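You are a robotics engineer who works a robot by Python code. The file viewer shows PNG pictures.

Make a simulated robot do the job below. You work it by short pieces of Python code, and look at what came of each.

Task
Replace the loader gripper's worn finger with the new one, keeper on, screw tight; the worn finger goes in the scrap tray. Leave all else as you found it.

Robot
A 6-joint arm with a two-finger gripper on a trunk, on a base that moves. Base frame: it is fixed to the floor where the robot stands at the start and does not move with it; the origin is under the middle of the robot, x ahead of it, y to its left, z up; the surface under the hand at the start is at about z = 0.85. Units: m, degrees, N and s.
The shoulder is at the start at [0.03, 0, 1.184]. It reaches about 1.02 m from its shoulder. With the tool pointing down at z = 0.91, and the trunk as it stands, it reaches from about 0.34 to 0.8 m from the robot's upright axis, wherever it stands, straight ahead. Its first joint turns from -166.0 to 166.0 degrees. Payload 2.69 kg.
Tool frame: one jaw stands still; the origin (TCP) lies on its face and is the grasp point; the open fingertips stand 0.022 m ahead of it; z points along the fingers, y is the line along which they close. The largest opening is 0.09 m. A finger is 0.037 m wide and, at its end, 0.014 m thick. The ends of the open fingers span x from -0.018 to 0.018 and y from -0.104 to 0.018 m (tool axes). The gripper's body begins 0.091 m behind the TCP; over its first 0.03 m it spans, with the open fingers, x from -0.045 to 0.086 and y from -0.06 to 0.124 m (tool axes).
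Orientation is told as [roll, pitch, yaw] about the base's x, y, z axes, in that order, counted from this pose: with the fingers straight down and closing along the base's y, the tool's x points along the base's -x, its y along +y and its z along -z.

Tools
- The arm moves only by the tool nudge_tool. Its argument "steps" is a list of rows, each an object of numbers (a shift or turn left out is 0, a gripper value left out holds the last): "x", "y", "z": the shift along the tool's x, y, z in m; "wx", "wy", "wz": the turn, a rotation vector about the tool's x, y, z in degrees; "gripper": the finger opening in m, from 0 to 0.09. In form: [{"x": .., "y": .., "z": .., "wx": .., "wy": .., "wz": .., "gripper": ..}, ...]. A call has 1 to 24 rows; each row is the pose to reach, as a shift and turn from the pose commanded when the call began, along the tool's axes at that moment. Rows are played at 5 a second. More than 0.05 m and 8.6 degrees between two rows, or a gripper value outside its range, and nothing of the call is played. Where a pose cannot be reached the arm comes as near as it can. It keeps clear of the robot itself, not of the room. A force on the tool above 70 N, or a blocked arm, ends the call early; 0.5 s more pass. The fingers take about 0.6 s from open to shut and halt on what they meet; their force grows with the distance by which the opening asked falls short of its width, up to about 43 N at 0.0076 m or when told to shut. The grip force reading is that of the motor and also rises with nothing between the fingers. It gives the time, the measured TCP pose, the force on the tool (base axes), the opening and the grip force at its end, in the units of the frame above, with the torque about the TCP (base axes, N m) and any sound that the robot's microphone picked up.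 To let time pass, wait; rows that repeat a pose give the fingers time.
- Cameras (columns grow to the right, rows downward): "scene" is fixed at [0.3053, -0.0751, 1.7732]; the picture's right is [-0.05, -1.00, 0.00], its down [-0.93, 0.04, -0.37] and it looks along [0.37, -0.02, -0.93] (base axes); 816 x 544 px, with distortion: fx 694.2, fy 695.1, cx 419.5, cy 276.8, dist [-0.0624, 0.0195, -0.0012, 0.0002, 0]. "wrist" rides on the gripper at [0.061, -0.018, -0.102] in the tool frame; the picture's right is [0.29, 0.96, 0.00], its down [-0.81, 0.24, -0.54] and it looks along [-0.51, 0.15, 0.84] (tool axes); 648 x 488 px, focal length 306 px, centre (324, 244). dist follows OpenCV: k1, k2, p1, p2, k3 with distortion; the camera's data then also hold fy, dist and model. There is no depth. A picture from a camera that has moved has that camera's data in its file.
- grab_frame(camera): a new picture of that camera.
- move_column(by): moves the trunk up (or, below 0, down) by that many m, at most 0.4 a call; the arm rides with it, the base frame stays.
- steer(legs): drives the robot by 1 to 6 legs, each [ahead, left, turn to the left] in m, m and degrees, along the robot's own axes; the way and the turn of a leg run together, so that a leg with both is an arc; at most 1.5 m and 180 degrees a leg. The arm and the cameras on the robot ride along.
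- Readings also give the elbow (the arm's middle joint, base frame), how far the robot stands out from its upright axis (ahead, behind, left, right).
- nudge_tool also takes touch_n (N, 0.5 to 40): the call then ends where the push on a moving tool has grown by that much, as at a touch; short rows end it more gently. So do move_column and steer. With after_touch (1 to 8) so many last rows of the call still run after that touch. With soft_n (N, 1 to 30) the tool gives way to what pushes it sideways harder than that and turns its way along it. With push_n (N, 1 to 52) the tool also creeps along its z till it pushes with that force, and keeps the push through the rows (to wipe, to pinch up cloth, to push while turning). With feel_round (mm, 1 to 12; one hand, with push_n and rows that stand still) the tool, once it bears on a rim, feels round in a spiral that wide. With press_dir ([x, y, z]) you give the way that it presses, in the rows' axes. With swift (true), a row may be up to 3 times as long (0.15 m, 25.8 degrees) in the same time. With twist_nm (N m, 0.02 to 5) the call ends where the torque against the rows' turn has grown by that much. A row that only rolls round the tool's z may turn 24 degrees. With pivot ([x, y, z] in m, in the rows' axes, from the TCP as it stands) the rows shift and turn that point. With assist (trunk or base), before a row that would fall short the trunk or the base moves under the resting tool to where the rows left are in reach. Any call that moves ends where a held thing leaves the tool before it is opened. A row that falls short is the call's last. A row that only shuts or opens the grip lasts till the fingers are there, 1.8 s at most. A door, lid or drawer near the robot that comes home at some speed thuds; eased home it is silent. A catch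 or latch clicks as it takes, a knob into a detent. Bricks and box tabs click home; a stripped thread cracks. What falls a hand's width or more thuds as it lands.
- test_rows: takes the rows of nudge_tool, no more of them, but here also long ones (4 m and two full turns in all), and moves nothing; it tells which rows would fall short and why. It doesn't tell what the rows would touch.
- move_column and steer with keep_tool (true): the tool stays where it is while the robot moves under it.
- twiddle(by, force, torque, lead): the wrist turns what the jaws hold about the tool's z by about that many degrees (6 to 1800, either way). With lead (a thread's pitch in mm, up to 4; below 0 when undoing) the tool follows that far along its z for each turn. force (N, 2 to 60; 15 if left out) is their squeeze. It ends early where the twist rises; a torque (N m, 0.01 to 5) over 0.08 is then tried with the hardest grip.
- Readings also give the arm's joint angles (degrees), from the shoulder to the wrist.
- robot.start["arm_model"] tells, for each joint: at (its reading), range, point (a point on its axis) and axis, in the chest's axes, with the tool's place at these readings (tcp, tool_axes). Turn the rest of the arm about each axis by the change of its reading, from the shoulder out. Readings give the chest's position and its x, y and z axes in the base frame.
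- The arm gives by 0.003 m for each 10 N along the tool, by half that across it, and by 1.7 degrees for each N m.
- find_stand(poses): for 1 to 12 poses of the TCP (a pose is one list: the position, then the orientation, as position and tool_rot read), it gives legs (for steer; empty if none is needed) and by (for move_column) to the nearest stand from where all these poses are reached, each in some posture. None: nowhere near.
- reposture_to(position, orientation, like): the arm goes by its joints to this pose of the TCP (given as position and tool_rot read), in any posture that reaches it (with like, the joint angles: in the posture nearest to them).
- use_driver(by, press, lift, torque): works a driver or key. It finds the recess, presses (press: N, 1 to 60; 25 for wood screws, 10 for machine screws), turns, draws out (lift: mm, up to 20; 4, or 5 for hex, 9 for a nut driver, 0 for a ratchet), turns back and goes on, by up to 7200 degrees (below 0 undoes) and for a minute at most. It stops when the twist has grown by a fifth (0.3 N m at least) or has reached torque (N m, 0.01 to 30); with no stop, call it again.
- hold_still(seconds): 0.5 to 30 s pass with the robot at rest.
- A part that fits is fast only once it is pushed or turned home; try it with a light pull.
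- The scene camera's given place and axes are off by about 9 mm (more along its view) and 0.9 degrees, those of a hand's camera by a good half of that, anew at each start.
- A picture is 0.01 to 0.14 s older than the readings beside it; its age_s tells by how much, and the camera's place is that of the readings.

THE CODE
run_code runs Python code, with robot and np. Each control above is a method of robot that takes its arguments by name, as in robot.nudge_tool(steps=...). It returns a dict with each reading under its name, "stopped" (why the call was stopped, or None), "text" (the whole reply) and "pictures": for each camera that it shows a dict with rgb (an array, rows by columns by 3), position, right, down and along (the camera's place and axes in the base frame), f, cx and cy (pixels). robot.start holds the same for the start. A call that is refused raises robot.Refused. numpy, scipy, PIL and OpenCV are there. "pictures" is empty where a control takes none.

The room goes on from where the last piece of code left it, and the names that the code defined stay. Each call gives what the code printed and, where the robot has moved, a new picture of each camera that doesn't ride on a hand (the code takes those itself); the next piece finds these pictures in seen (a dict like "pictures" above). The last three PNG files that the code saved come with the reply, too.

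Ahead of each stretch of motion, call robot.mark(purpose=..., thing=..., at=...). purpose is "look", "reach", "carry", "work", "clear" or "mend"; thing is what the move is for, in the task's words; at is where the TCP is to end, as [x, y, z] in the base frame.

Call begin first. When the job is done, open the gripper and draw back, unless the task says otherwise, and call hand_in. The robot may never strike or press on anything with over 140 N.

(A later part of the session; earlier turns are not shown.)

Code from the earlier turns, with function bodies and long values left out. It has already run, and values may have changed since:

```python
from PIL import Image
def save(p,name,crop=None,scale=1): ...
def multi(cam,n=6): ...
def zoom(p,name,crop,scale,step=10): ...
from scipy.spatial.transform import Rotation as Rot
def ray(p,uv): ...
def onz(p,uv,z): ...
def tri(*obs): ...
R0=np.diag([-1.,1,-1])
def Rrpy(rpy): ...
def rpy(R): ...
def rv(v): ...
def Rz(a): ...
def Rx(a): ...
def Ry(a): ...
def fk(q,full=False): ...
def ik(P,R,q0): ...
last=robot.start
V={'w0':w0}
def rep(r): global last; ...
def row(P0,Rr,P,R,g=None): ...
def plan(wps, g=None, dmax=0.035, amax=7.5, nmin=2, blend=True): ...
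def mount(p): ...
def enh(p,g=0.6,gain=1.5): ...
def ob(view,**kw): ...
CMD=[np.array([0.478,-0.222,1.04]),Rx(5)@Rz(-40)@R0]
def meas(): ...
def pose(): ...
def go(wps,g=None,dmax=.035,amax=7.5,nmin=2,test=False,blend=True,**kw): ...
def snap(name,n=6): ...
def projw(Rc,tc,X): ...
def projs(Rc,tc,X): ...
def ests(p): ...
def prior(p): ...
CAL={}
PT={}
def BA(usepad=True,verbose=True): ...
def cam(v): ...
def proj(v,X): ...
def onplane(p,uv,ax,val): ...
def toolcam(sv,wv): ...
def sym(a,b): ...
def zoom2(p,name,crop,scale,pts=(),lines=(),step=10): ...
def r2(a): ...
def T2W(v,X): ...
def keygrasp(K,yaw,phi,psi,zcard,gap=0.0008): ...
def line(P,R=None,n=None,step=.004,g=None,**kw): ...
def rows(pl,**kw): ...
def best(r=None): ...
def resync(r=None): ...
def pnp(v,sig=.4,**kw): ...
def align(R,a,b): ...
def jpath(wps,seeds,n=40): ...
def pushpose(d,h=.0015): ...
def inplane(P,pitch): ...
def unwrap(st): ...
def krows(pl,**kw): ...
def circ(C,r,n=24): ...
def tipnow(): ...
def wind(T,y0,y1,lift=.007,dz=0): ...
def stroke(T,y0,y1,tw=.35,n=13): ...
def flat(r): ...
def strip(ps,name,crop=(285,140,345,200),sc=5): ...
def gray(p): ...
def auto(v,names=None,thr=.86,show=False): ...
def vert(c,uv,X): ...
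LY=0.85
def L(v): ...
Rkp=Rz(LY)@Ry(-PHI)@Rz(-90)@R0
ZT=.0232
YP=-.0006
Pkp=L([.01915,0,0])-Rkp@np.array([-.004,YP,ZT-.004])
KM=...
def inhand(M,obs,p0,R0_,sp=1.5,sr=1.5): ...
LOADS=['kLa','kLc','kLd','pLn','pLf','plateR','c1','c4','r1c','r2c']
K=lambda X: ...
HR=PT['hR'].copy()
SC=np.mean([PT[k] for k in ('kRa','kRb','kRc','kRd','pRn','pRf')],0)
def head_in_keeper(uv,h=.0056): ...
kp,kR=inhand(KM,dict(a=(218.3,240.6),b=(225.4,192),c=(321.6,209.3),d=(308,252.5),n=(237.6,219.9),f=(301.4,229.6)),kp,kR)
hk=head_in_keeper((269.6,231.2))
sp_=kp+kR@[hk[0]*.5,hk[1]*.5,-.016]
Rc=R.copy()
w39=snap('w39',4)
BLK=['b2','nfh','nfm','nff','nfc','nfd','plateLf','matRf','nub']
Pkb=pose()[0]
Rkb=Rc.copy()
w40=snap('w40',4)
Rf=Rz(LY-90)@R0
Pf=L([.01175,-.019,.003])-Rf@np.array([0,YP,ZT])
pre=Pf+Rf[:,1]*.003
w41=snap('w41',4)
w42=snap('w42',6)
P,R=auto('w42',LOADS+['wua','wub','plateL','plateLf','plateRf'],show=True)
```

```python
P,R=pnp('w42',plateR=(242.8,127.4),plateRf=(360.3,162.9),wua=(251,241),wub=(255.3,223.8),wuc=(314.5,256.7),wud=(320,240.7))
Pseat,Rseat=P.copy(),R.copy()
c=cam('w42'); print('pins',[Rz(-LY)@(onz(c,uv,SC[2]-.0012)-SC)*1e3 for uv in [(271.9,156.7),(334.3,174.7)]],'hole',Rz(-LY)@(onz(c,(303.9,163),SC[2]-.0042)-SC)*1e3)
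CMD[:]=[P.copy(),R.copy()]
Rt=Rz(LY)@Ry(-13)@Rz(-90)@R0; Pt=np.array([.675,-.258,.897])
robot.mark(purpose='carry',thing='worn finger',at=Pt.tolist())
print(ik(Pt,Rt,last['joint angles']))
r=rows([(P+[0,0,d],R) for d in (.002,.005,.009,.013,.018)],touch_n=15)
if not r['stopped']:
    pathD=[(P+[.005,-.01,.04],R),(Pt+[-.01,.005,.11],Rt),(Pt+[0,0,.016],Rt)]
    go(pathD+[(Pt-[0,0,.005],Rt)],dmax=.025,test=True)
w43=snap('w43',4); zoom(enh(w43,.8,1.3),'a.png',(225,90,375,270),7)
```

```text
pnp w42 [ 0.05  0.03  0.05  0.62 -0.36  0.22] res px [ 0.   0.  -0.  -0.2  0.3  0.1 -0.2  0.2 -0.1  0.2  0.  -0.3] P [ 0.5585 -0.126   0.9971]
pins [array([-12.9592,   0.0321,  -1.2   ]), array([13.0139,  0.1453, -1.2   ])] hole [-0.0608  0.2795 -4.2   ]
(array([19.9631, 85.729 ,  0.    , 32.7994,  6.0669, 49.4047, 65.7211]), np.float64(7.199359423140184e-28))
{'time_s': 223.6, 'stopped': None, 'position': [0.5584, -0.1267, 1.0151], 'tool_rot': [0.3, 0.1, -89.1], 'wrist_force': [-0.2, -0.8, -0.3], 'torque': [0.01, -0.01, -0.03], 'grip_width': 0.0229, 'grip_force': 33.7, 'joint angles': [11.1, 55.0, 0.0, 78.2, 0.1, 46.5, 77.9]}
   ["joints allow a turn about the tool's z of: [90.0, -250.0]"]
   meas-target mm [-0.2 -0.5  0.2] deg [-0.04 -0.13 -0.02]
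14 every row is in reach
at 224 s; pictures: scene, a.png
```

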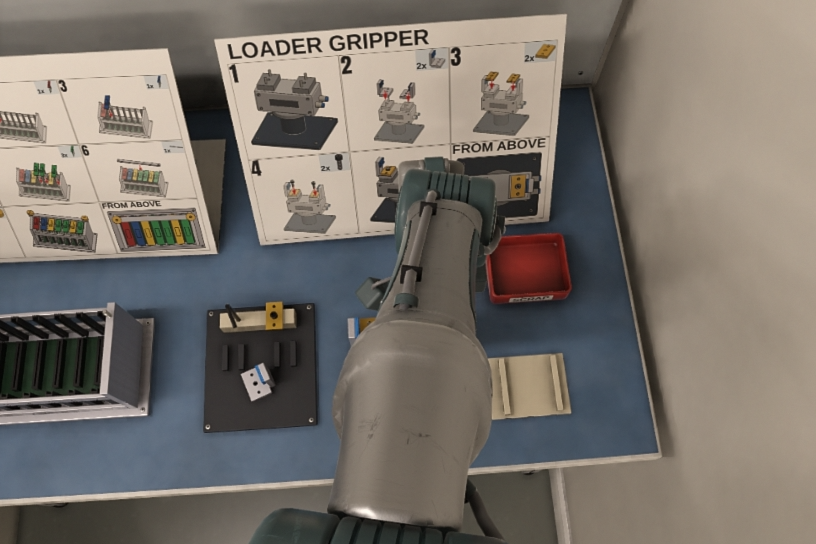

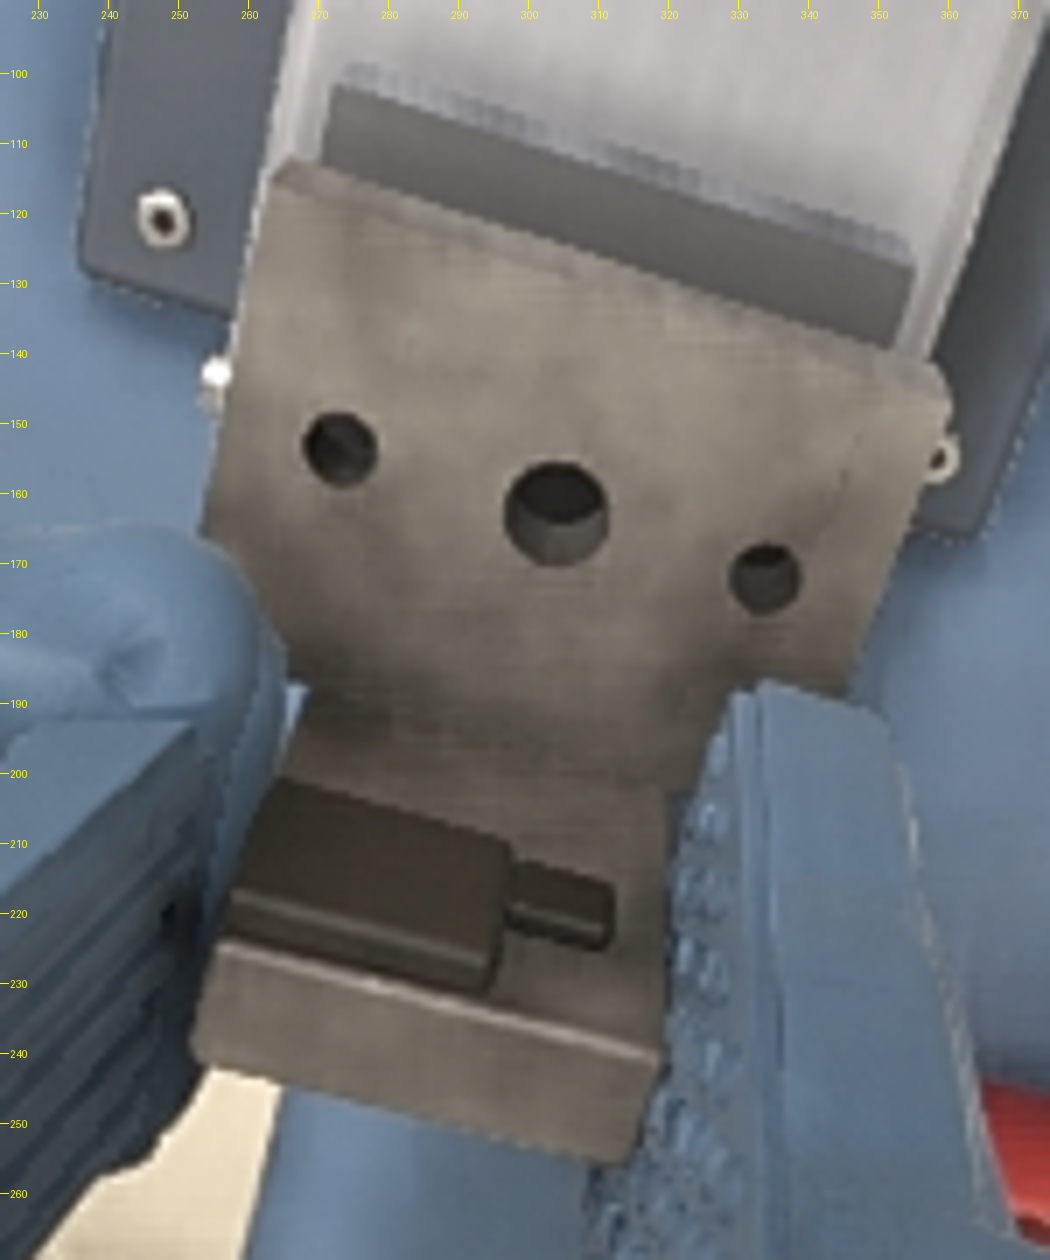

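```python
Rt=Rz(LY)@Ry(-15)@Rz(-90)@R0; Pt=np.array([.674,-.258,.897])
go([(P+[.005,-.01,.04],R),(Pt+[-.012,.005,.10],Rt),(Pt+[0,0,.014],Rt)],dmax=.025)
w44=snap('w44',3); save(enh(w44,.8,1.2),'a.png',scale=2)
if not last['stopped'] and np.linalg.norm(last['wrist_force'])<3:
    r=rows([(Pt+[0,0,d],Rt) for d in (.010,.007,.004,.002,0,-.002,-.004)],touch_n=3)
    w45=snap('w45',3); save(enh(w45,.8,1.2),'a.png',scale=2)
```

```text
{'time_s': 227.2, 'stopped': None, 'position': [0.6725, -0.2597, 0.9116], 'tool_rot': [14.7, 0.0, -89.2], 'wrist_force': [0.5, 0.5, 0.0], 'torque': [-0.03, 0.0, -0.05], 'grip_width': 0.0229, 'grip_force': 33.6, 'joint angles': [20.4, 80.1, 0.0, 42.4, 7.7, 43.8, 63.9]}
   ["joints allow a turn about the tool's z of: [100.0, -230.0]"]
   meas-cmd mm [-1.5 -1.7  0.6] deg [-0.    0.3  -0.05]
{'time_s': 229.0, 'stopped': "stopped in row 7: the force on the tool changed by as much as was asked; the commanded pose now lies on the row's line, as far along as the tool got", 'position': [0.6716, -0.2592, 0.8985], 'tool_rot': [14.6, 0.0, -89.1], 'wrist_force': [0.5, 0.3, -0.4], 'torque': [-0.01, -0.01, -0.02], 'grip_width': 0.0229, 'grip_force': 33.7, 'joint angles': [20.4, 82.2, 0.0, 40.1, 7.6, 44.0, 63.9]}
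   ["joints allow a turn about the tool's z of: [100.0, -230.0]", "stopped in row 7: the force on the tool changed by as much as was asked; the commanded pose now lies on the row's line, as far along as the tool got"]
   meas-target mm [-1.4 -1.2  5.7] deg [0.   0.3  0.03]
at 229 s; pictures: scene, a.png
```

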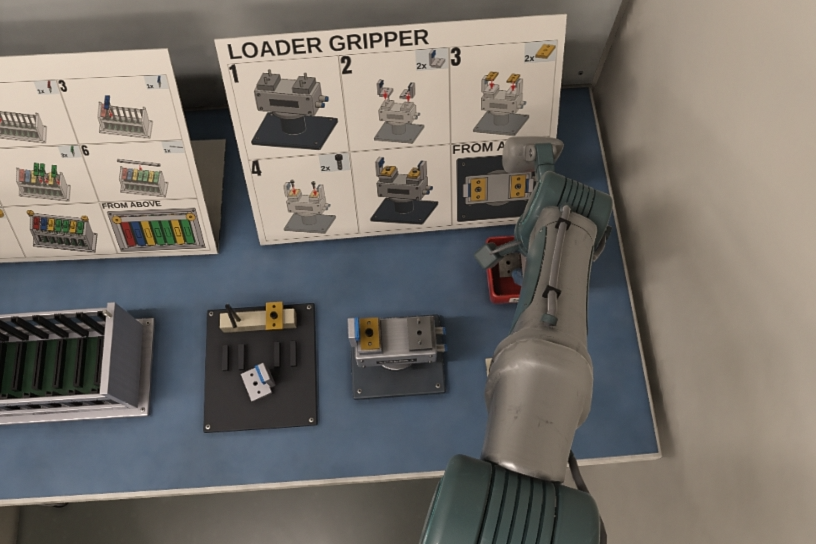

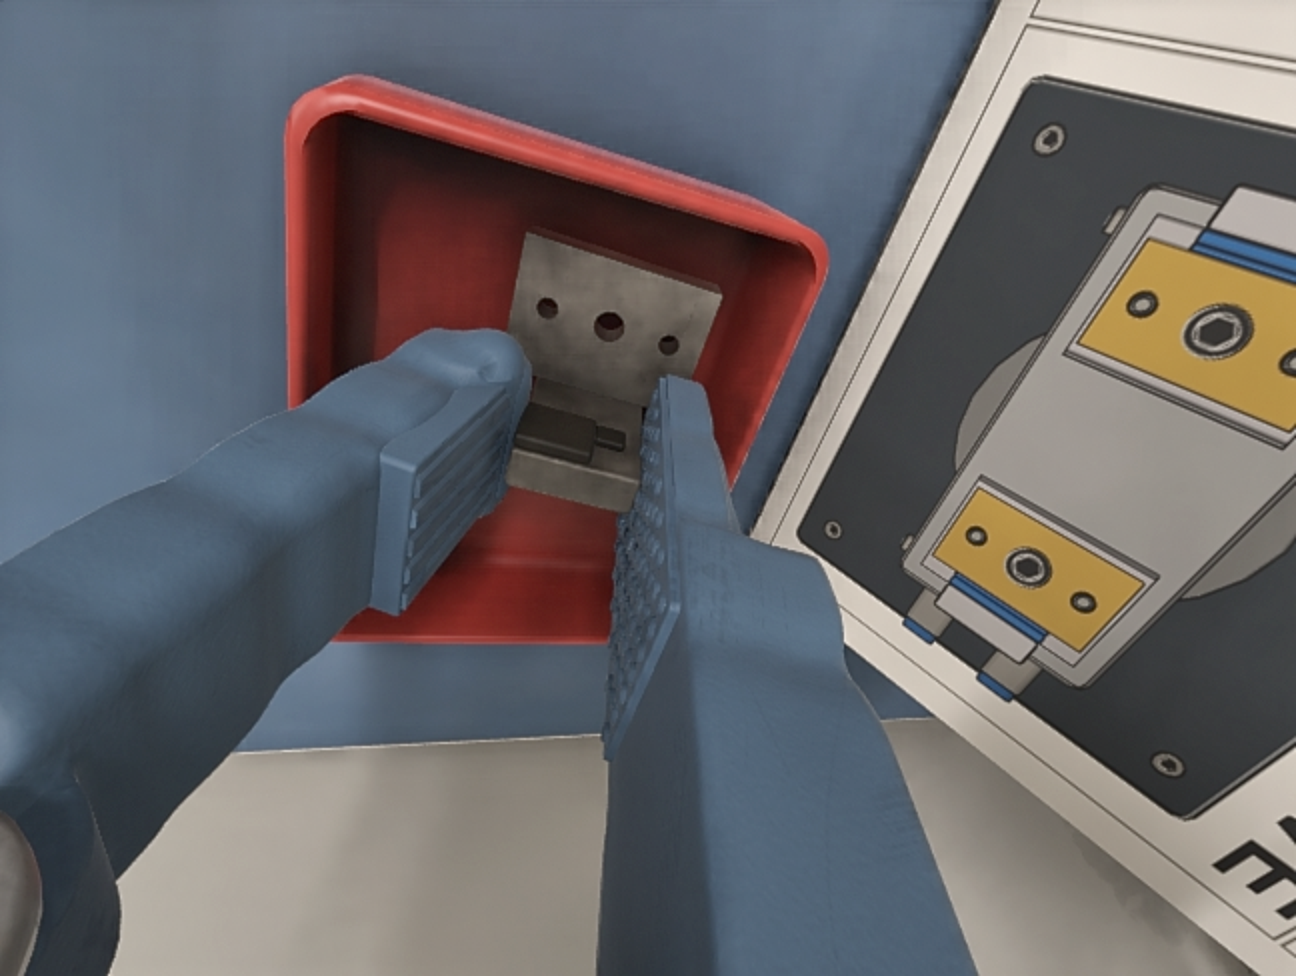

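```python
P,R=pose()
robot.mark(purpose='clear',thing='worn finger',at=(P+[0,0,.06]).tolist())
rows([(P,R,.034),(P+[.005,0,.003],R,.034),(P+[.008,0,.015],R,.034)])
NY=22.4; NC=np.mean([PT[k] for k in ('nfh','nfm','nff')],0)
def N(v): return NC+Rz(NY)@np.array(v,float)
Rn=Rz(NY-90)@R0; Pn=N([.01175,-.019,.0072])-Rn@np.array([0,-.0002,ZT]); print(Pn)
robot.mark(purpose='reach',thing='new finger',at=Pn.tolist())
go([(P+[.005,0,.07],R),(np.array([.62,-.19,1.03]),Rz(LY)@Ry(-7)@Rz(-88)@R0),(np.array([.565,-.115,1.04]),Rz(-84)@R0)],dmax=.03)
w46=snap('w46',6); P,R=auto('w46',LOADS+['plateL','plateLf','plateRf'],show=True)
zoom2(enh(w46,.8,1.3),'a.png',(235,110,365,220),9,pts=proj('w46',[L([-.013,0,-.0012]),L([.013,0,-.0012]),L([0,0,-.0122])]))
pre=Pn+Rn[:,1]*.003
go([(np.array([.545,.04,1.04]),Rz(-72)@R0),(pre+[0,0,.09],Rn),(pre+[0,0,.012],Rn)],dmax=.03)
w47=snap('w47',6); NEW=['nfa','nfb','nfc','nfd','nfh','nfm','nff','nua','nub','matR','matRf','plateL','b1','b4']; P,R=auto('w47',NEW,show=True); print(R.T@(N([.01175,-.019,.0072])-P)); save(enh(w47,.8,1.1),'b.png',scale=2)
```

```text
{'time_s': 230.7, 'stopped': None, 'position': [0.6813, -0.2585, 0.914], 'tool_rot': [15.1, -0.1, -89.3], 'wrist_force': [1.0, -0.1, 0.7], 'torque': [-0.02, 0.01, 0.01], 'grip_width': 0.0334, 'grip_force': 0.0, 'joint angles': [20.1, 81.8, 0.0, 38.4, 7.3, 45.6, 64.6]}
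   ["joints allow a turn about the tool's z of: [100.0, -230.0]"]
   meas-target mm [0.6 1.1 0.6] deg [-0.08 -0.4  -0.09]
[0.5356 0.0991 0.8925]
{'time_s': 233.9, 'stopped': None, 'position': [0.5636, -0.1156, 1.0364], 'tool_rot': [0.2, -0.1, -84.1], 'wrist_force': [1.1, 0.4, 0.7], 'torque': [0.0, -0.01, 0.03], 'grip_width': 0.0334, 'grip_force': 0.0, 'joint angles': [10.0, 53.3, 0.0, 77.4, -0.1, 48.8, 74.2]}
   ["joints allow a turn about the tool's z of: [90.0, -240.0]"]
   meas-cmd mm [-1.4 -0.6 -3.6] deg [-0.08 -0.21 -0.1 ]
auto w46 6 pts med 0.20 bad ['r2c'] [-0.01 -0.06  0.02  0.88 -0.49  0.98] P [ 0.5645 -0.1148  1.0384] ['pLf', 'plateR', 'c4', 'r1c', 'r2c', 'plateLf']
{'time_s': 237.5, 'stopped': None, 'position': [0.5379, 0.1012, 0.9017], 'tool_rot': [0.0, -0.2, -67.9], 'wrist_force': [0.5, -0.3, -0.3], 'torque': [-0.02, 0.0, 0.02], 'grip_width': 0.0334, 'grip_force': 0.0, 'joint angles': [-9.2, 64.1, 0.0, 80.4, -0.3, 35.3, 77.4]}
   ["joints allow a turn about the tool's z of: [90.0, -250.0]"]
   meas-cmd mm [-0.5  1.  -2.8] deg [-0.19 -0.08 -0.3 ]
auto w47 9 pts med 0.20 bad [] [-0.03  0.08 -0.1   0.29  0.09 -0.33] P [0.5386 0.1021 0.9022] ['nfa', 'nfb', 'nfc', 'nfh', 'nfm', 'nff', 'nua', 'nub', 'b1']
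[-0.0016 -0.0042  0.0329]
at 238 s; pictures: scene, a.png, b.png
```

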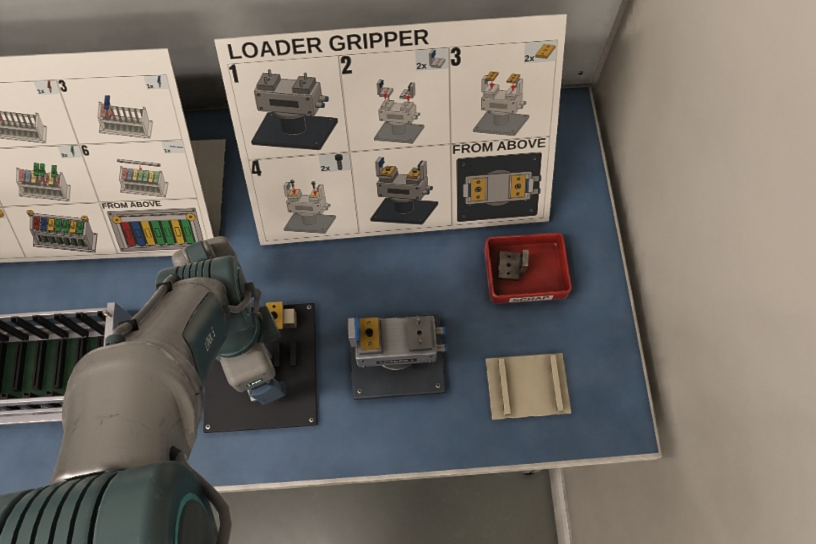

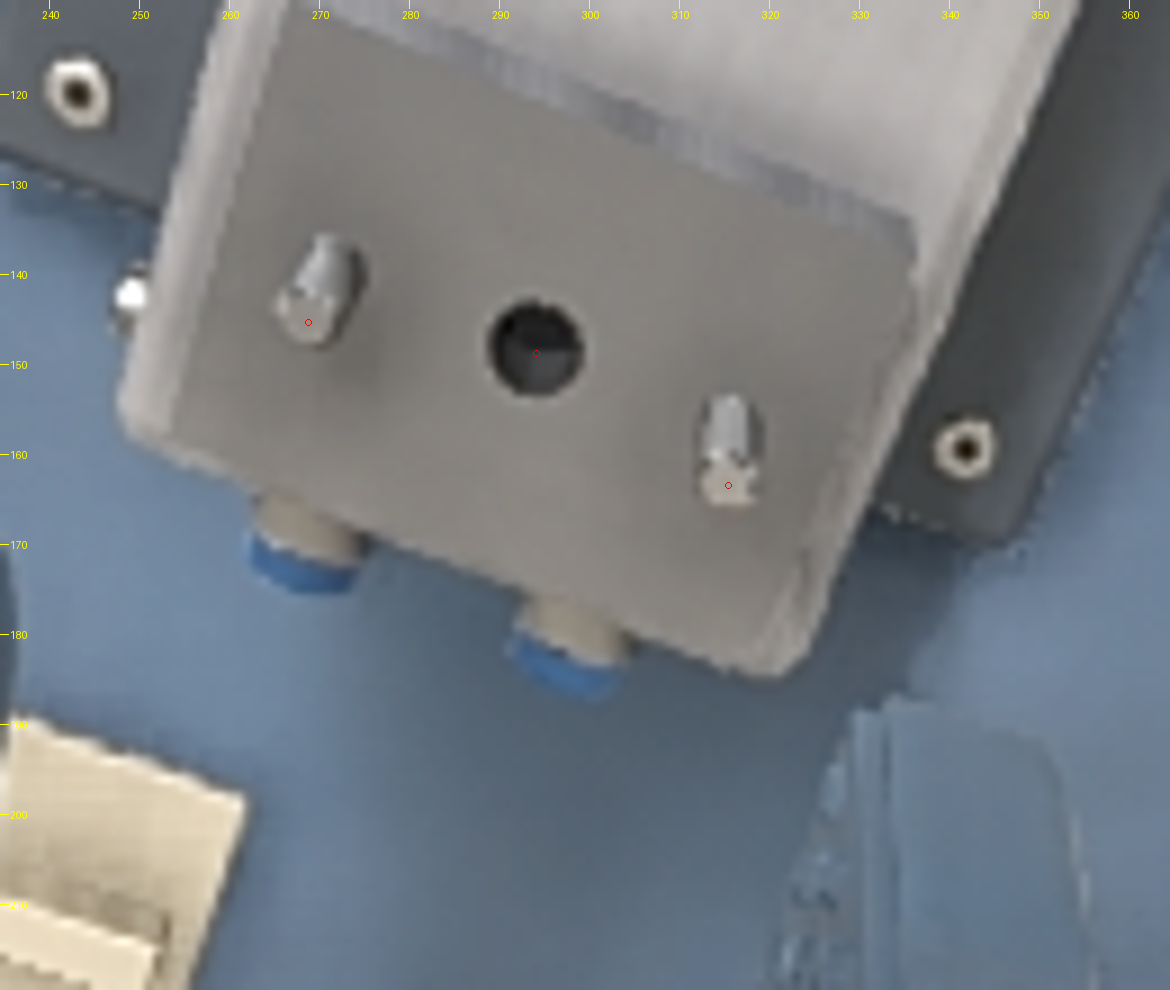

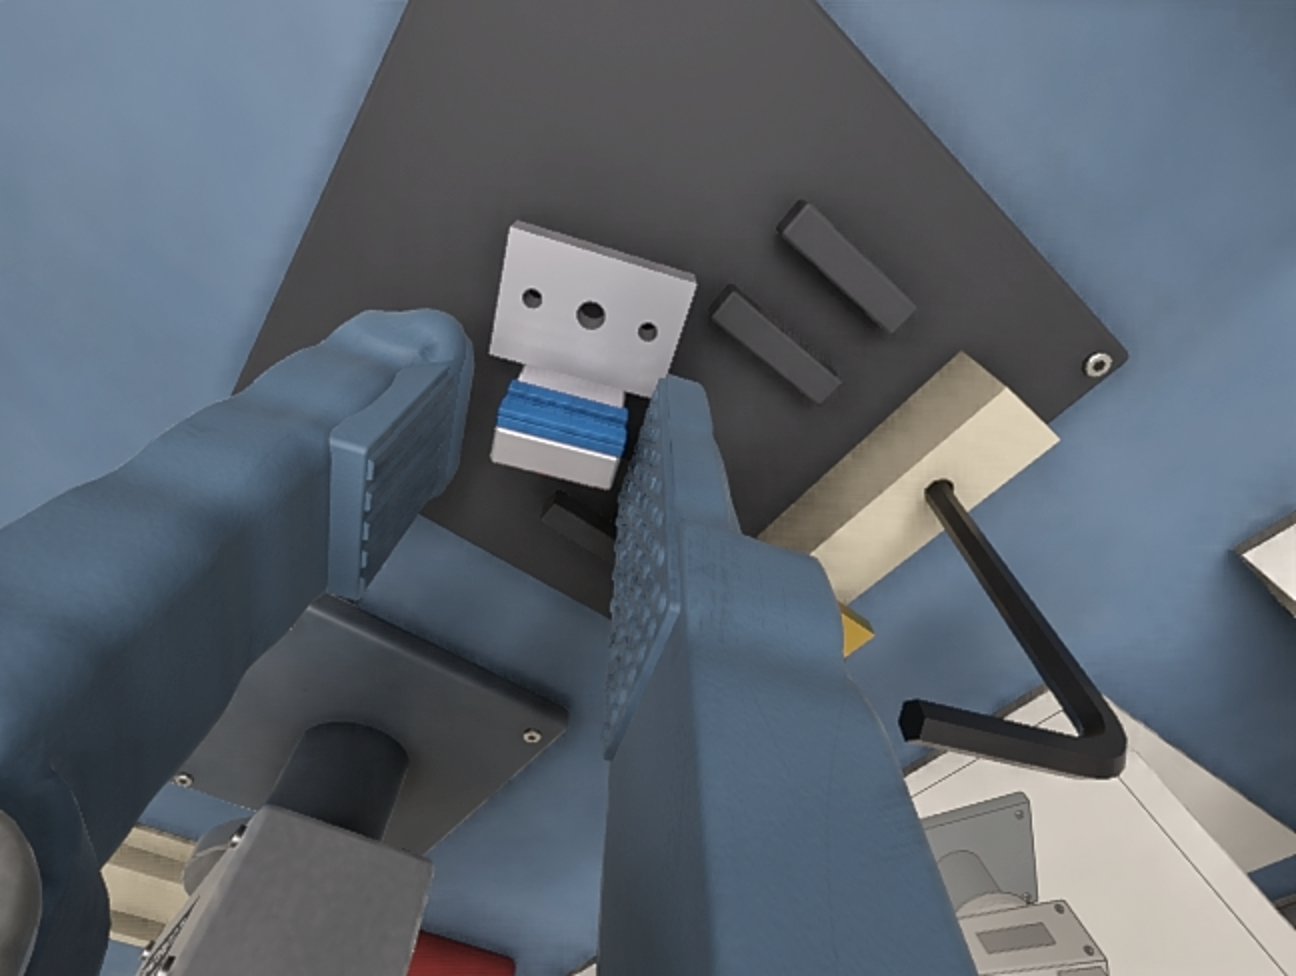

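```python
CMD[:]=[P.copy(),R.copy()]
rows([(Pn+Rn[:,1]*.002+[0,0,.004],Rn,.03),(Pn+Rn[:,1]*.0006,Rn,.028),(Pn+Rn[:,1]*.0002,Rn,.028),(Pn+Rn[:,1]*.0002,Rn,.017),(Pn+Rn[:,1]*.0002,Rn,.017)])
w48=snap('w48',6); zoom(enh(w48,.9,1.),'a.png',(225,100,375,270),8)
if .021<last['grip_width']<.025:
    robot.mark(purpose='carry',thing='new finger',at=Pseat.tolist())
    go([(Pn+[0,0,.09],Rn),(np.array([.545,.05,1.055]),Rz(-75)@R0),(Pseat+[0,.025,.062],Rseat),(Pseat+[0,0,.045],Rseat),(Pseat+[0,0,.018],Rseat)],dmax=.025)
    w49=snap('w49',8); LOADP=['kLa','kLc','kLd','pLn','pLf','plateR','c4','r1c','r2c','plateL','plateLf']; P,R=auto('w49',LOADP,show=True); print((P-Pseat)*1e3)
    zoom(enh(w49,.9,1.),'b.png',(225,90,375,270),7)
```

```text
{'time_s': 239.1, 'stopped': None, 'position': [0.5363, 0.0977, 0.893], 'tool_rot': [0.2, -0.3, -67.4], 'wrist_force': [1.0, 0.4, 0.7], 'torque': [0.03, 0.02, 0.01], 'grip_width': 0.0232, 'grip_force': 33.8, 'joint angles': [-8.9, 64.9, 0.0, 80.6, -0.3, 34.1, 76.6]}
   ['mean force: [0.16, 0.25, 0.54]', "joints allow a turn about the tool's z of: [90.0, -250.0]"]
   meas-target mm [ 0.7 -1.   0.8] deg [-0.13 -0.28  0.21]
{'time_s': 243.6, 'stopped': None, 'position': [0.5596, -0.1265, 1.0161], 'tool_rot': [0.4, 0.0, -89.0], 'wrist_force': [-0.2, 0.6, -0.8], 'torque': [-0.02, 0.0, -0.05], 'grip_width': 0.0232, 'grip_force': 33.7, 'joint angles': [11.1, 54.9, 0.0, 78.3, 0.0, 46.1, 77.9]}
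   ["joints allow a turn about the tool's z of: [90.0, -250.0]"]
   meas-cmd mm [ 1.1 -0.5  1. ] deg [-0.1  -0.24  0.03]
auto w49 4 pts med 0.18 bad [] [-0.02  0.   -0.02  0.09 -0.15 -0.01] P [ 0.56   -0.1267  1.0155] ['kLd', 'plateR', 'c4', 'r2c']
[ 1.527  -0.6107 18.3917]
at 244 s; pictures: scene, a.png, b.png
```

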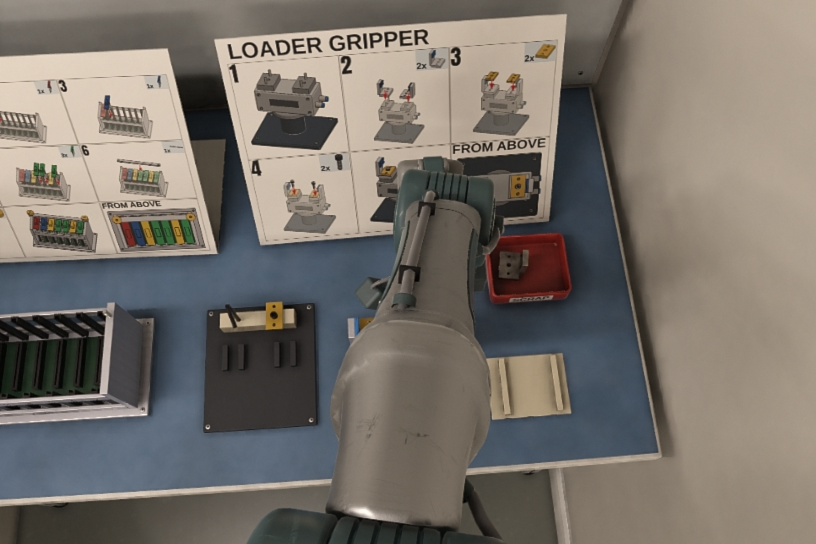

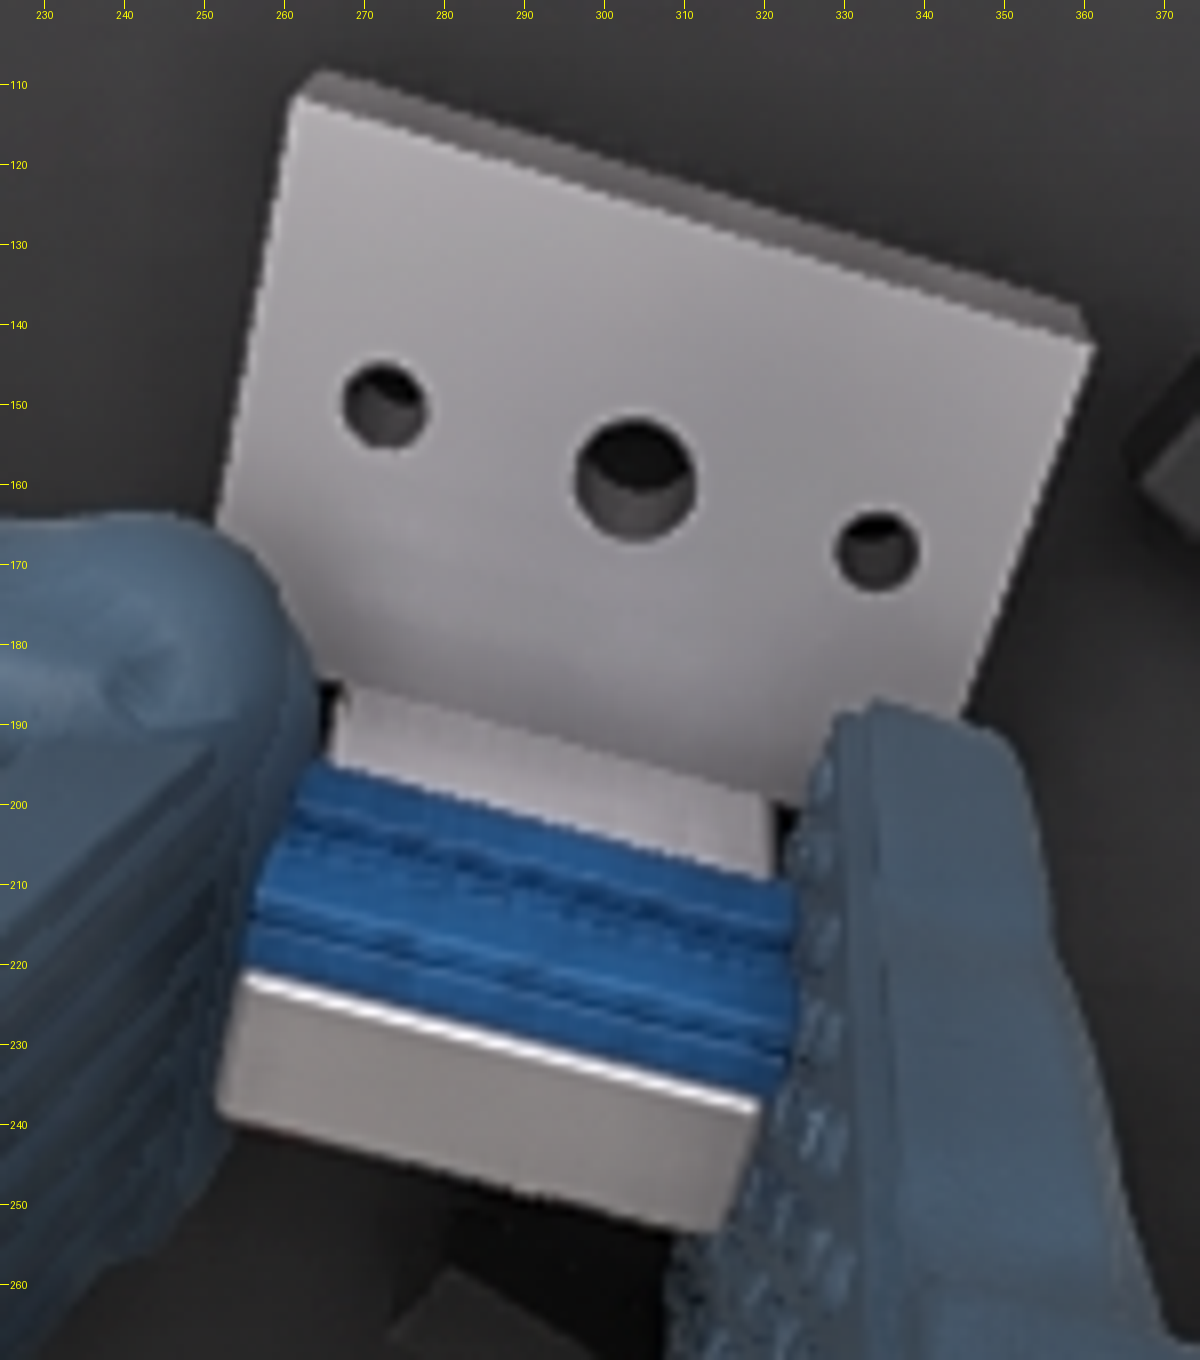

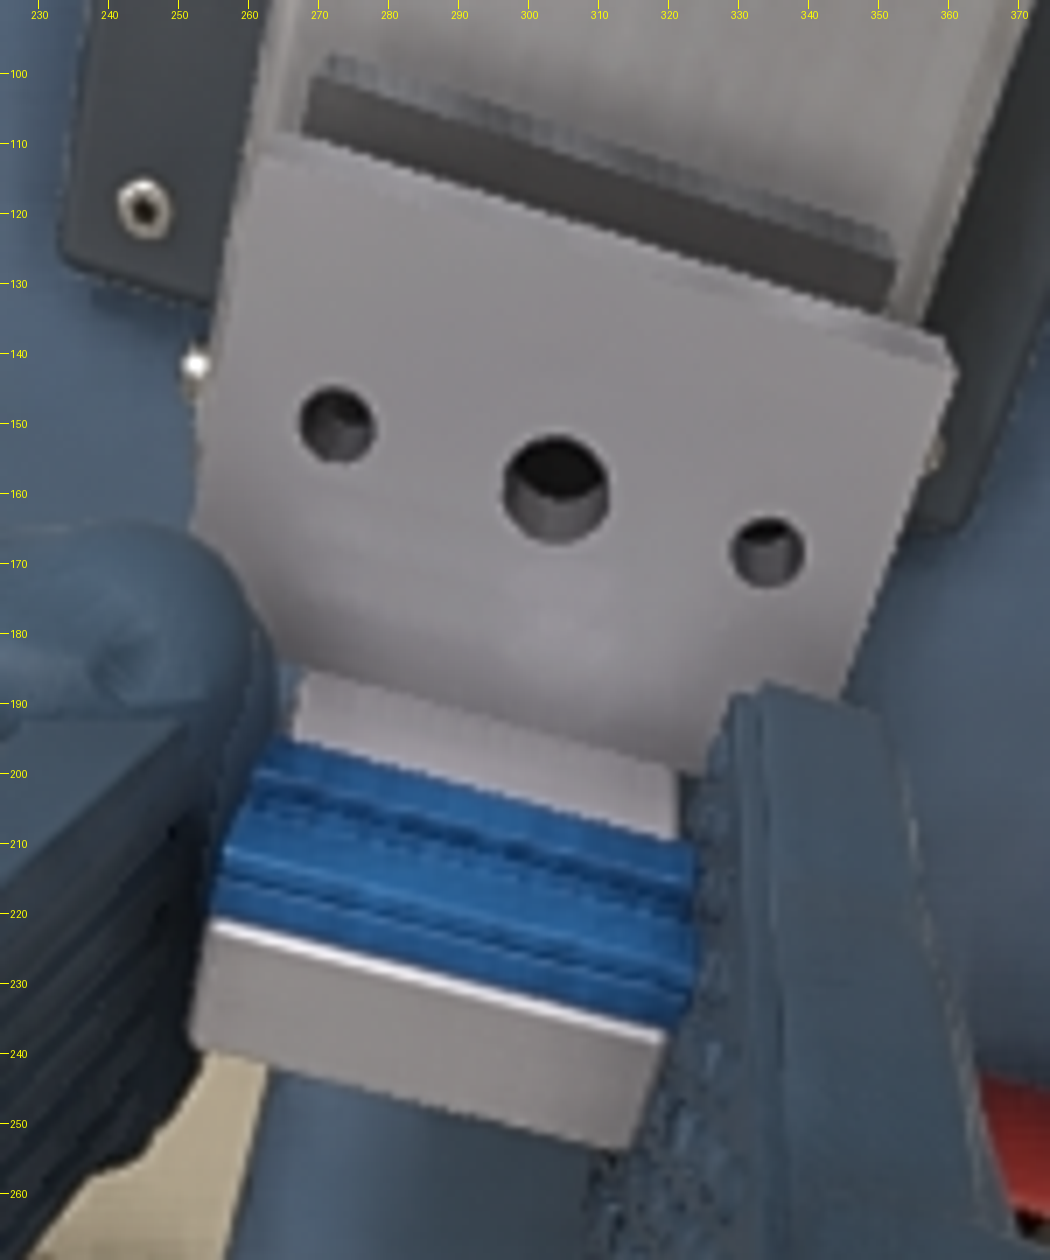

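```python
FM=dict(n=(-.013,0,0),m=(0,0,0),f=(.013,0,0),a=(-.02,.013,0),c=(.02,.013,0),ua=(-.01175,-.0227,.0311),ub=(.01175,-.0227,.0311))
F0=SC-[0,0,.0042]
p0=Rseat.T@(F0-Pseat); R0_=Rseat.T@Rz(LY)
wp,wR=inhand(FM,dict(n=(273,153.7),m=(303.9,163),f=(333.8,172.1),a=(262.3,115.6),c=(360.5,146.3),ua=(251,241),ub=(314.5,256.7)),p0,R0_,sr=.5)
fp,fR=inhand(FM,dict(n=(272.5,150.2),m=(304,159.5),f=(334.2,168.4),a=(261.2,111.2),c=(361.4,142.4),ua=(251,238.8),ub=(314.5,254.3)),p0,R0_,sr=.5)
P,R=CAL['T']['w49']; print('foot-F0',(P+R@fp-F0)*1e3,Rot.from_matrix(R@fR).as_euler('xyz',degrees=True))
P4,R4=auto('w43',LOADP); print('worn was',(P4+R4@wp-F0)*1e3)
CMD[:]=[P.copy(),R.copy()]; Ri_=Rz(LY)@fR.T; print(rpy(Ri_))
rows([(F0+[0,0,d]-Ri_@fp,Ri_) for d in (.015,.0128)])
w50=snap('w50',8); P,R=auto('w50',LOADP,show=True); print('foot-F0',(P+R@fp-F0)*1e3,Rot.from_matrix(R@fR).as_euler('xyz',degrees=True))
```

```text
inhand [ 0.06 -0.13 -0.09  0.29 -0.04 -0.03] sd [0.39 0.27 0.22 0.11 0.06 0.28] res [-0.1  0.1  0.1  0.   0.2 -0.1 -0.5 -0.1  0.2  0.4  0.2 -0.1 -0.1 -0.2]
inhand [ 0.57  0.03  0.12  1.95 -0.44 -0.82] sd [0.38 0.26 0.21 0.1  0.06 0.27] res [-0.1  0.  -0.1 -0.   0.2  0.1 -0.2  0.1  0.   0.3 -0.2 -0.3  0.3 -0.1]
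foot-F0 [ 1.1869  1.2295 19.0883] [ 0.3947 -0.2822  1.0293]
auto w43 3 pts med 0.21 bad [] [-0.01 -0.   -0.03 -0.06 -0.33 -0.23] P [ 0.5582 -0.1268  1.0151] 
worn was [-0.1922 -0.5281 17.9525]
[  0.1824  -0.4653 -89.1437]
{'time_s': 244.2, 'stopped': None, 'position': [0.558, -0.1285, 1.0083], 'tool_rot': [-0.1, -0.1, -89.0], 'wrist_force': [0.3, 0.5, -0.1], 'torque': [0.0, -0.02, 0.01], 'grip_width': 0.0232, 'grip_force': 34.0, 'joint angles': [11.2, 55.7, 0.0, 77.8, -0.1, 46.4, 77.8]}
   ["joints allow a turn about the tool's z of: [90.0, -250.0]"]
   meas-target mm [-0.7 -0.2 -0.8] deg [0.38 0.25 0.23]
auto w50 3 pts med 0.21 bad [] [-0.02 -0.03 -0.    0.65 -0.54 -0.09] P [ 0.5588 -0.1284  1.0084] ['plateR', 'c4', 'r2c']
foot-F0 [-0.2899 -0.5587 12.0918] [0.3595 0.2163 1.0784]
at 244 s; pictures: scene
```

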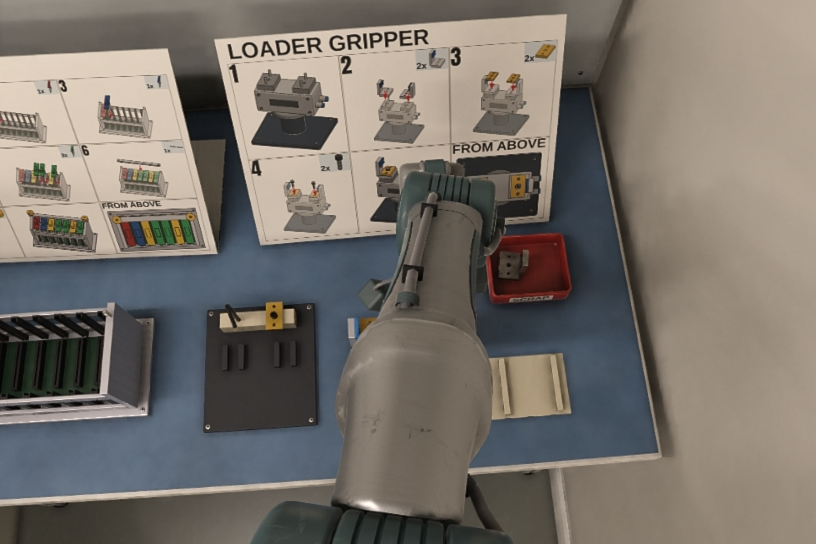

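```python
P0_,Rr=pose(); Q=P0_+[.00015,.0003,0]
r=rows([(Q-[0,0,d],Rr) for d in (.0005,.0015,.003,.005,.008,.010,.0115,.0125,.0135,.0145)],touch_n=4)
w51=snap('w51',8); P,R=auto('w51',LOADP,show=True); print('foot-F0',(P+R@fp-F0)*1e3,Rot.from_matrix(R@fR).as_euler('xyz',degrees=True))
zoom(enh(w51,.9,1.1),'b.png',(225,90,375,270),7)
```

```text
{'time_s': 246.7, 'stopped': "stopped in row 10: the force on the tool changed by as much as was asked; the commanded pose now lies on the row's line, as far along as the tool got", 'position': [0.5588, -0.1286, 0.9965], 'tool_rot': [-0.1, 0.0, -88.9], 'wrist_force': [-1.4, 0.8, 0.7], 'torque': [0.03, -0.02, 0.02], 'grip_width': 0.0232, 'grip_force': 33.8, 'joint angles': [11.2, 57.0, 0.0, 77.3, -0.1, 45.6, 77.8]}
   ["joints allow a turn about the tool's z of: [90.0, -250.0]", "stopped in row 10: the force on the tool changed by as much as was asked; the commanded pose now lies on the row's line, as far along as the tool got"]
   meas-target mm [ 0.1 -0.7  2. ] deg [0.44 0.24 0.26]
auto w51 3 pts med 0.19 bad [] [ 0.01 -0.01 -0.01  0.15  0.25 -0.2 ] P [ 0.5593 -0.1279  0.9966] ['plateR', 'c4', 'r2c']
foot-F0 [ 0.1917 -0.0189  0.3072] [0.449  0.2215 1.1037]
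at 247 s; pictures: scene, b.png
```

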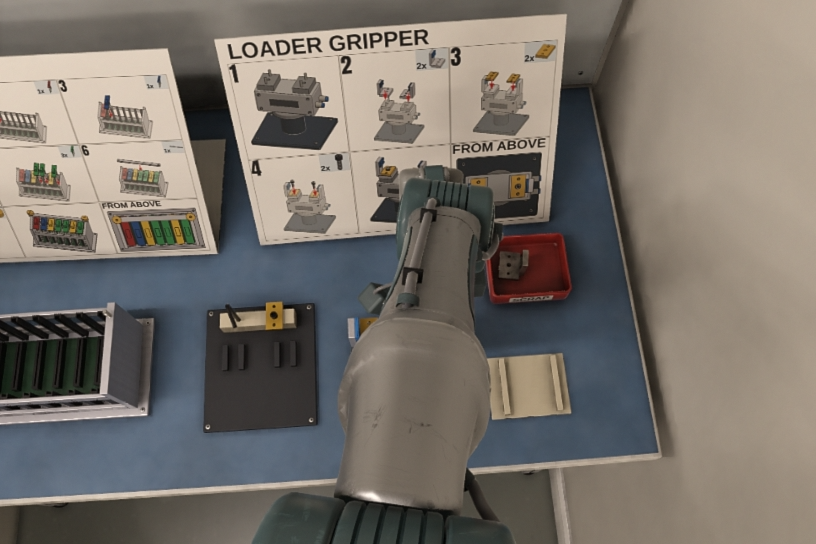

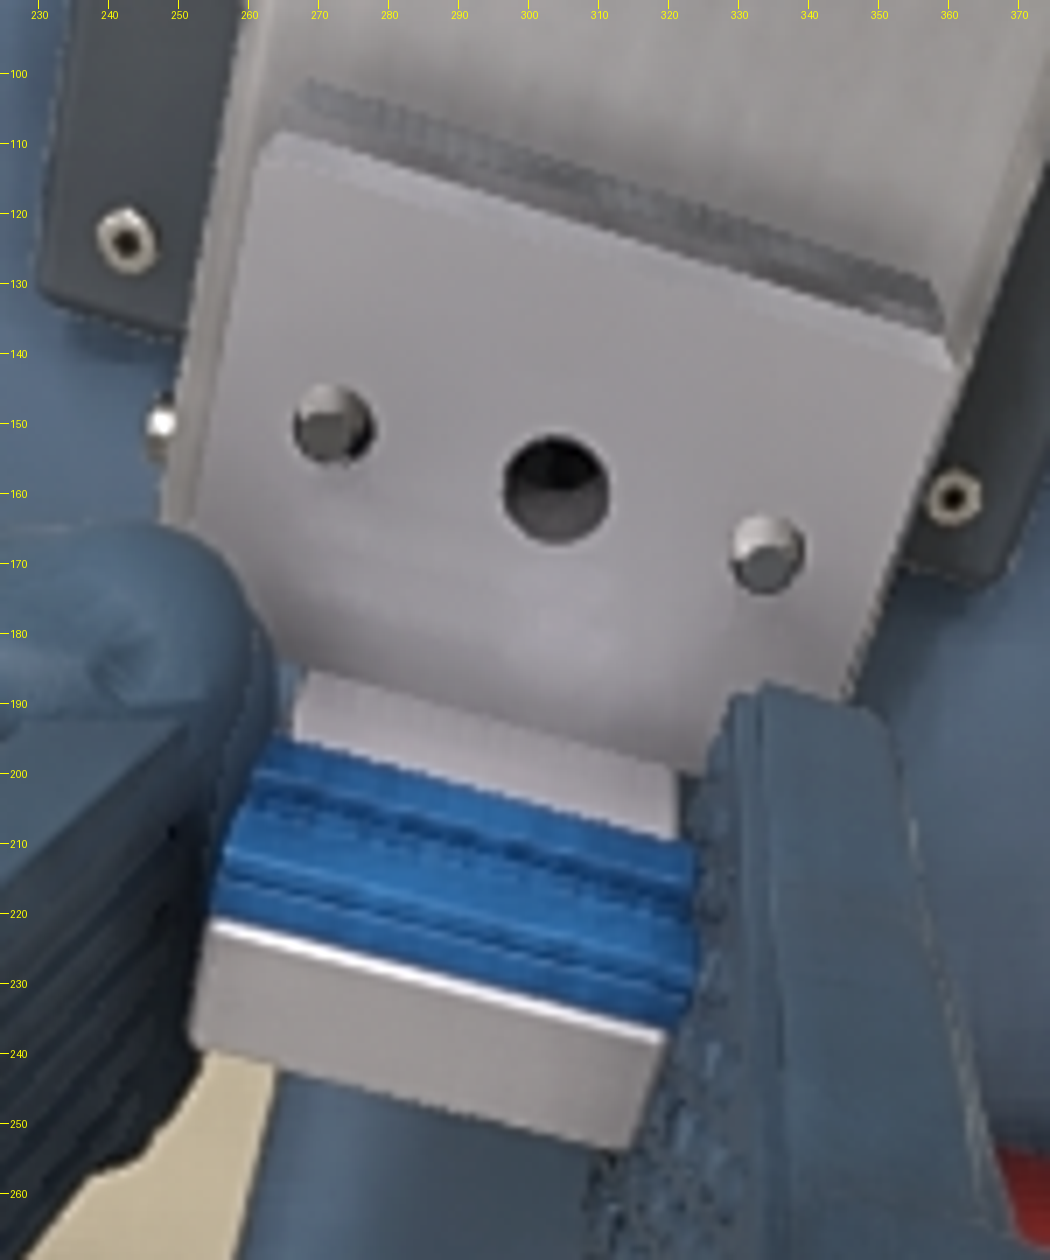

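```python
import inspect
print('CMD',pose()[0],rpy(pose()[1])); print('P',P,rpy(R))
print('Pkb',Pkb,rpy(Rkb),'Pkp',Pkp,rpy(Rkp)); print('kp',kp,Rot.from_matrix(kR).as_euler('xyz',degrees=True)); print(KM); print('sp_',sp_); print(list(V.keys())); print(LOADP,LOADS)
p=robot.grab_frame(camera='wrist')['pictures']['wrist']; Image.fromarray(enh(p)['rgb']).resize((1296,976),Image.BICUBIC).save('a.png')
s=robot.grab_frame(camera='scene')['pictures']['scene']; Image.fromarray(s['rgb']).resize((1632,1088),Image.BICUBIC).save('b.png')
print(last['text'])
```

```text
CMD [ 0.5591 -0.1282  0.9968] [ -0.0513  -0.0252 -88.8814]
P [ 0.5593 -0.1279  0.9966] [ -0.039   -0.0163 -88.8899]
Pkb [0.6196 0.0891 0.9002] [ 10.7785   0.0343 -89.2474] Pkp [ 0.5627 -0.1029  0.99  ] [ 10.5    0.   -89.15]
kp [-0.0052 -0.0189  0.0164] [179.2779 -10.9981  89.9489]
{'a': (-0.01915, -0.0111, 0), 'b': (-0.01915, 0.0111, 0), 'c': (0.01915, 0.0111, 0), 'd': (0.01915, -0.0111, 0), 'n': (-0.013, 0, 0), 'f': (0.013, 0, 0), 'b0': (-0.01915, 0.0111, -0.0042), 'c0': (0.01915, 0.0111, -0.0042), 'h': (0, 0, 0.0056)}
sp_ [-0.0053 -0.0223  0.0321]
['w0', 'w1', 'w2', 'w3', 'w4', 'w5', 'w6', 'w7', 'w8', 'w9', 'w10', 'w11', 'w12', 'w13', 'w14', 'w15', 'w16', 'w17', 'w18', 'w19', 'w20', 'w21', 'w22', 'w23', 'w24', 'w25', 'w26', 'w27', 'w28', 'w29', 'w30', 'w31', 'w32', 'w33', 'w34', 'w35', 'w36', 'w37', 'w38', 'w39', 'w40', 'w41', 'w42', 'w43', 'w44', 'w45', 'w46', 'w47', 'w48', 'w49', 'w50', 'w51']
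['kLa', 'kLc', 'kLd', 'pLn', 'pLf', 'plateR', 'c4', 'r1c', 'r2c', 'plateL', 'plateLf'] ['kLa', 'kLc', 'kLd', 'pLn', 'pLf', 'plateR', 'c1', 'c4', 'r1c', 'r2c']
time_s: 246.7
position: [0.5588, -0.1286, 0.9965]
tool_rot: [-0.1, 0.0, -88.9]
wrist_force: [-1.4, 0.8, 0.7]
torque: [0.03, -0.02, 0.02]
grip_width: 0.0232
grip_force: 33.8
joint angles: [11.2, 57.0, 0.0, 77.3, -0.1, 45.6, 77.8]
elbow: [0.2622, -0.0686, 1.4715]
joints allow a turn about the tool's z of: [90.0, -250.0]
trunk travel left (down, up): [-0.352, 0.188]
robot x, y, heading: [-0.1235, -0.0005, -0.2]
stands out: [0.807, 0.27, 0.27, 0.27]
chest position: [-0.1171, -0.0021, 1.283]
chest axes: [[1.0, 0.0001, -0.0038], [-0.0001, 1.0, 0.0006], [0.0038, -0.0006, 1.0]]
stopped in row 10: the force on the tool changed by as much as was asked; the commanded pose now lies on the row's line, as far along as the tool got
at 247 s; pictures: a.png, b.png
```

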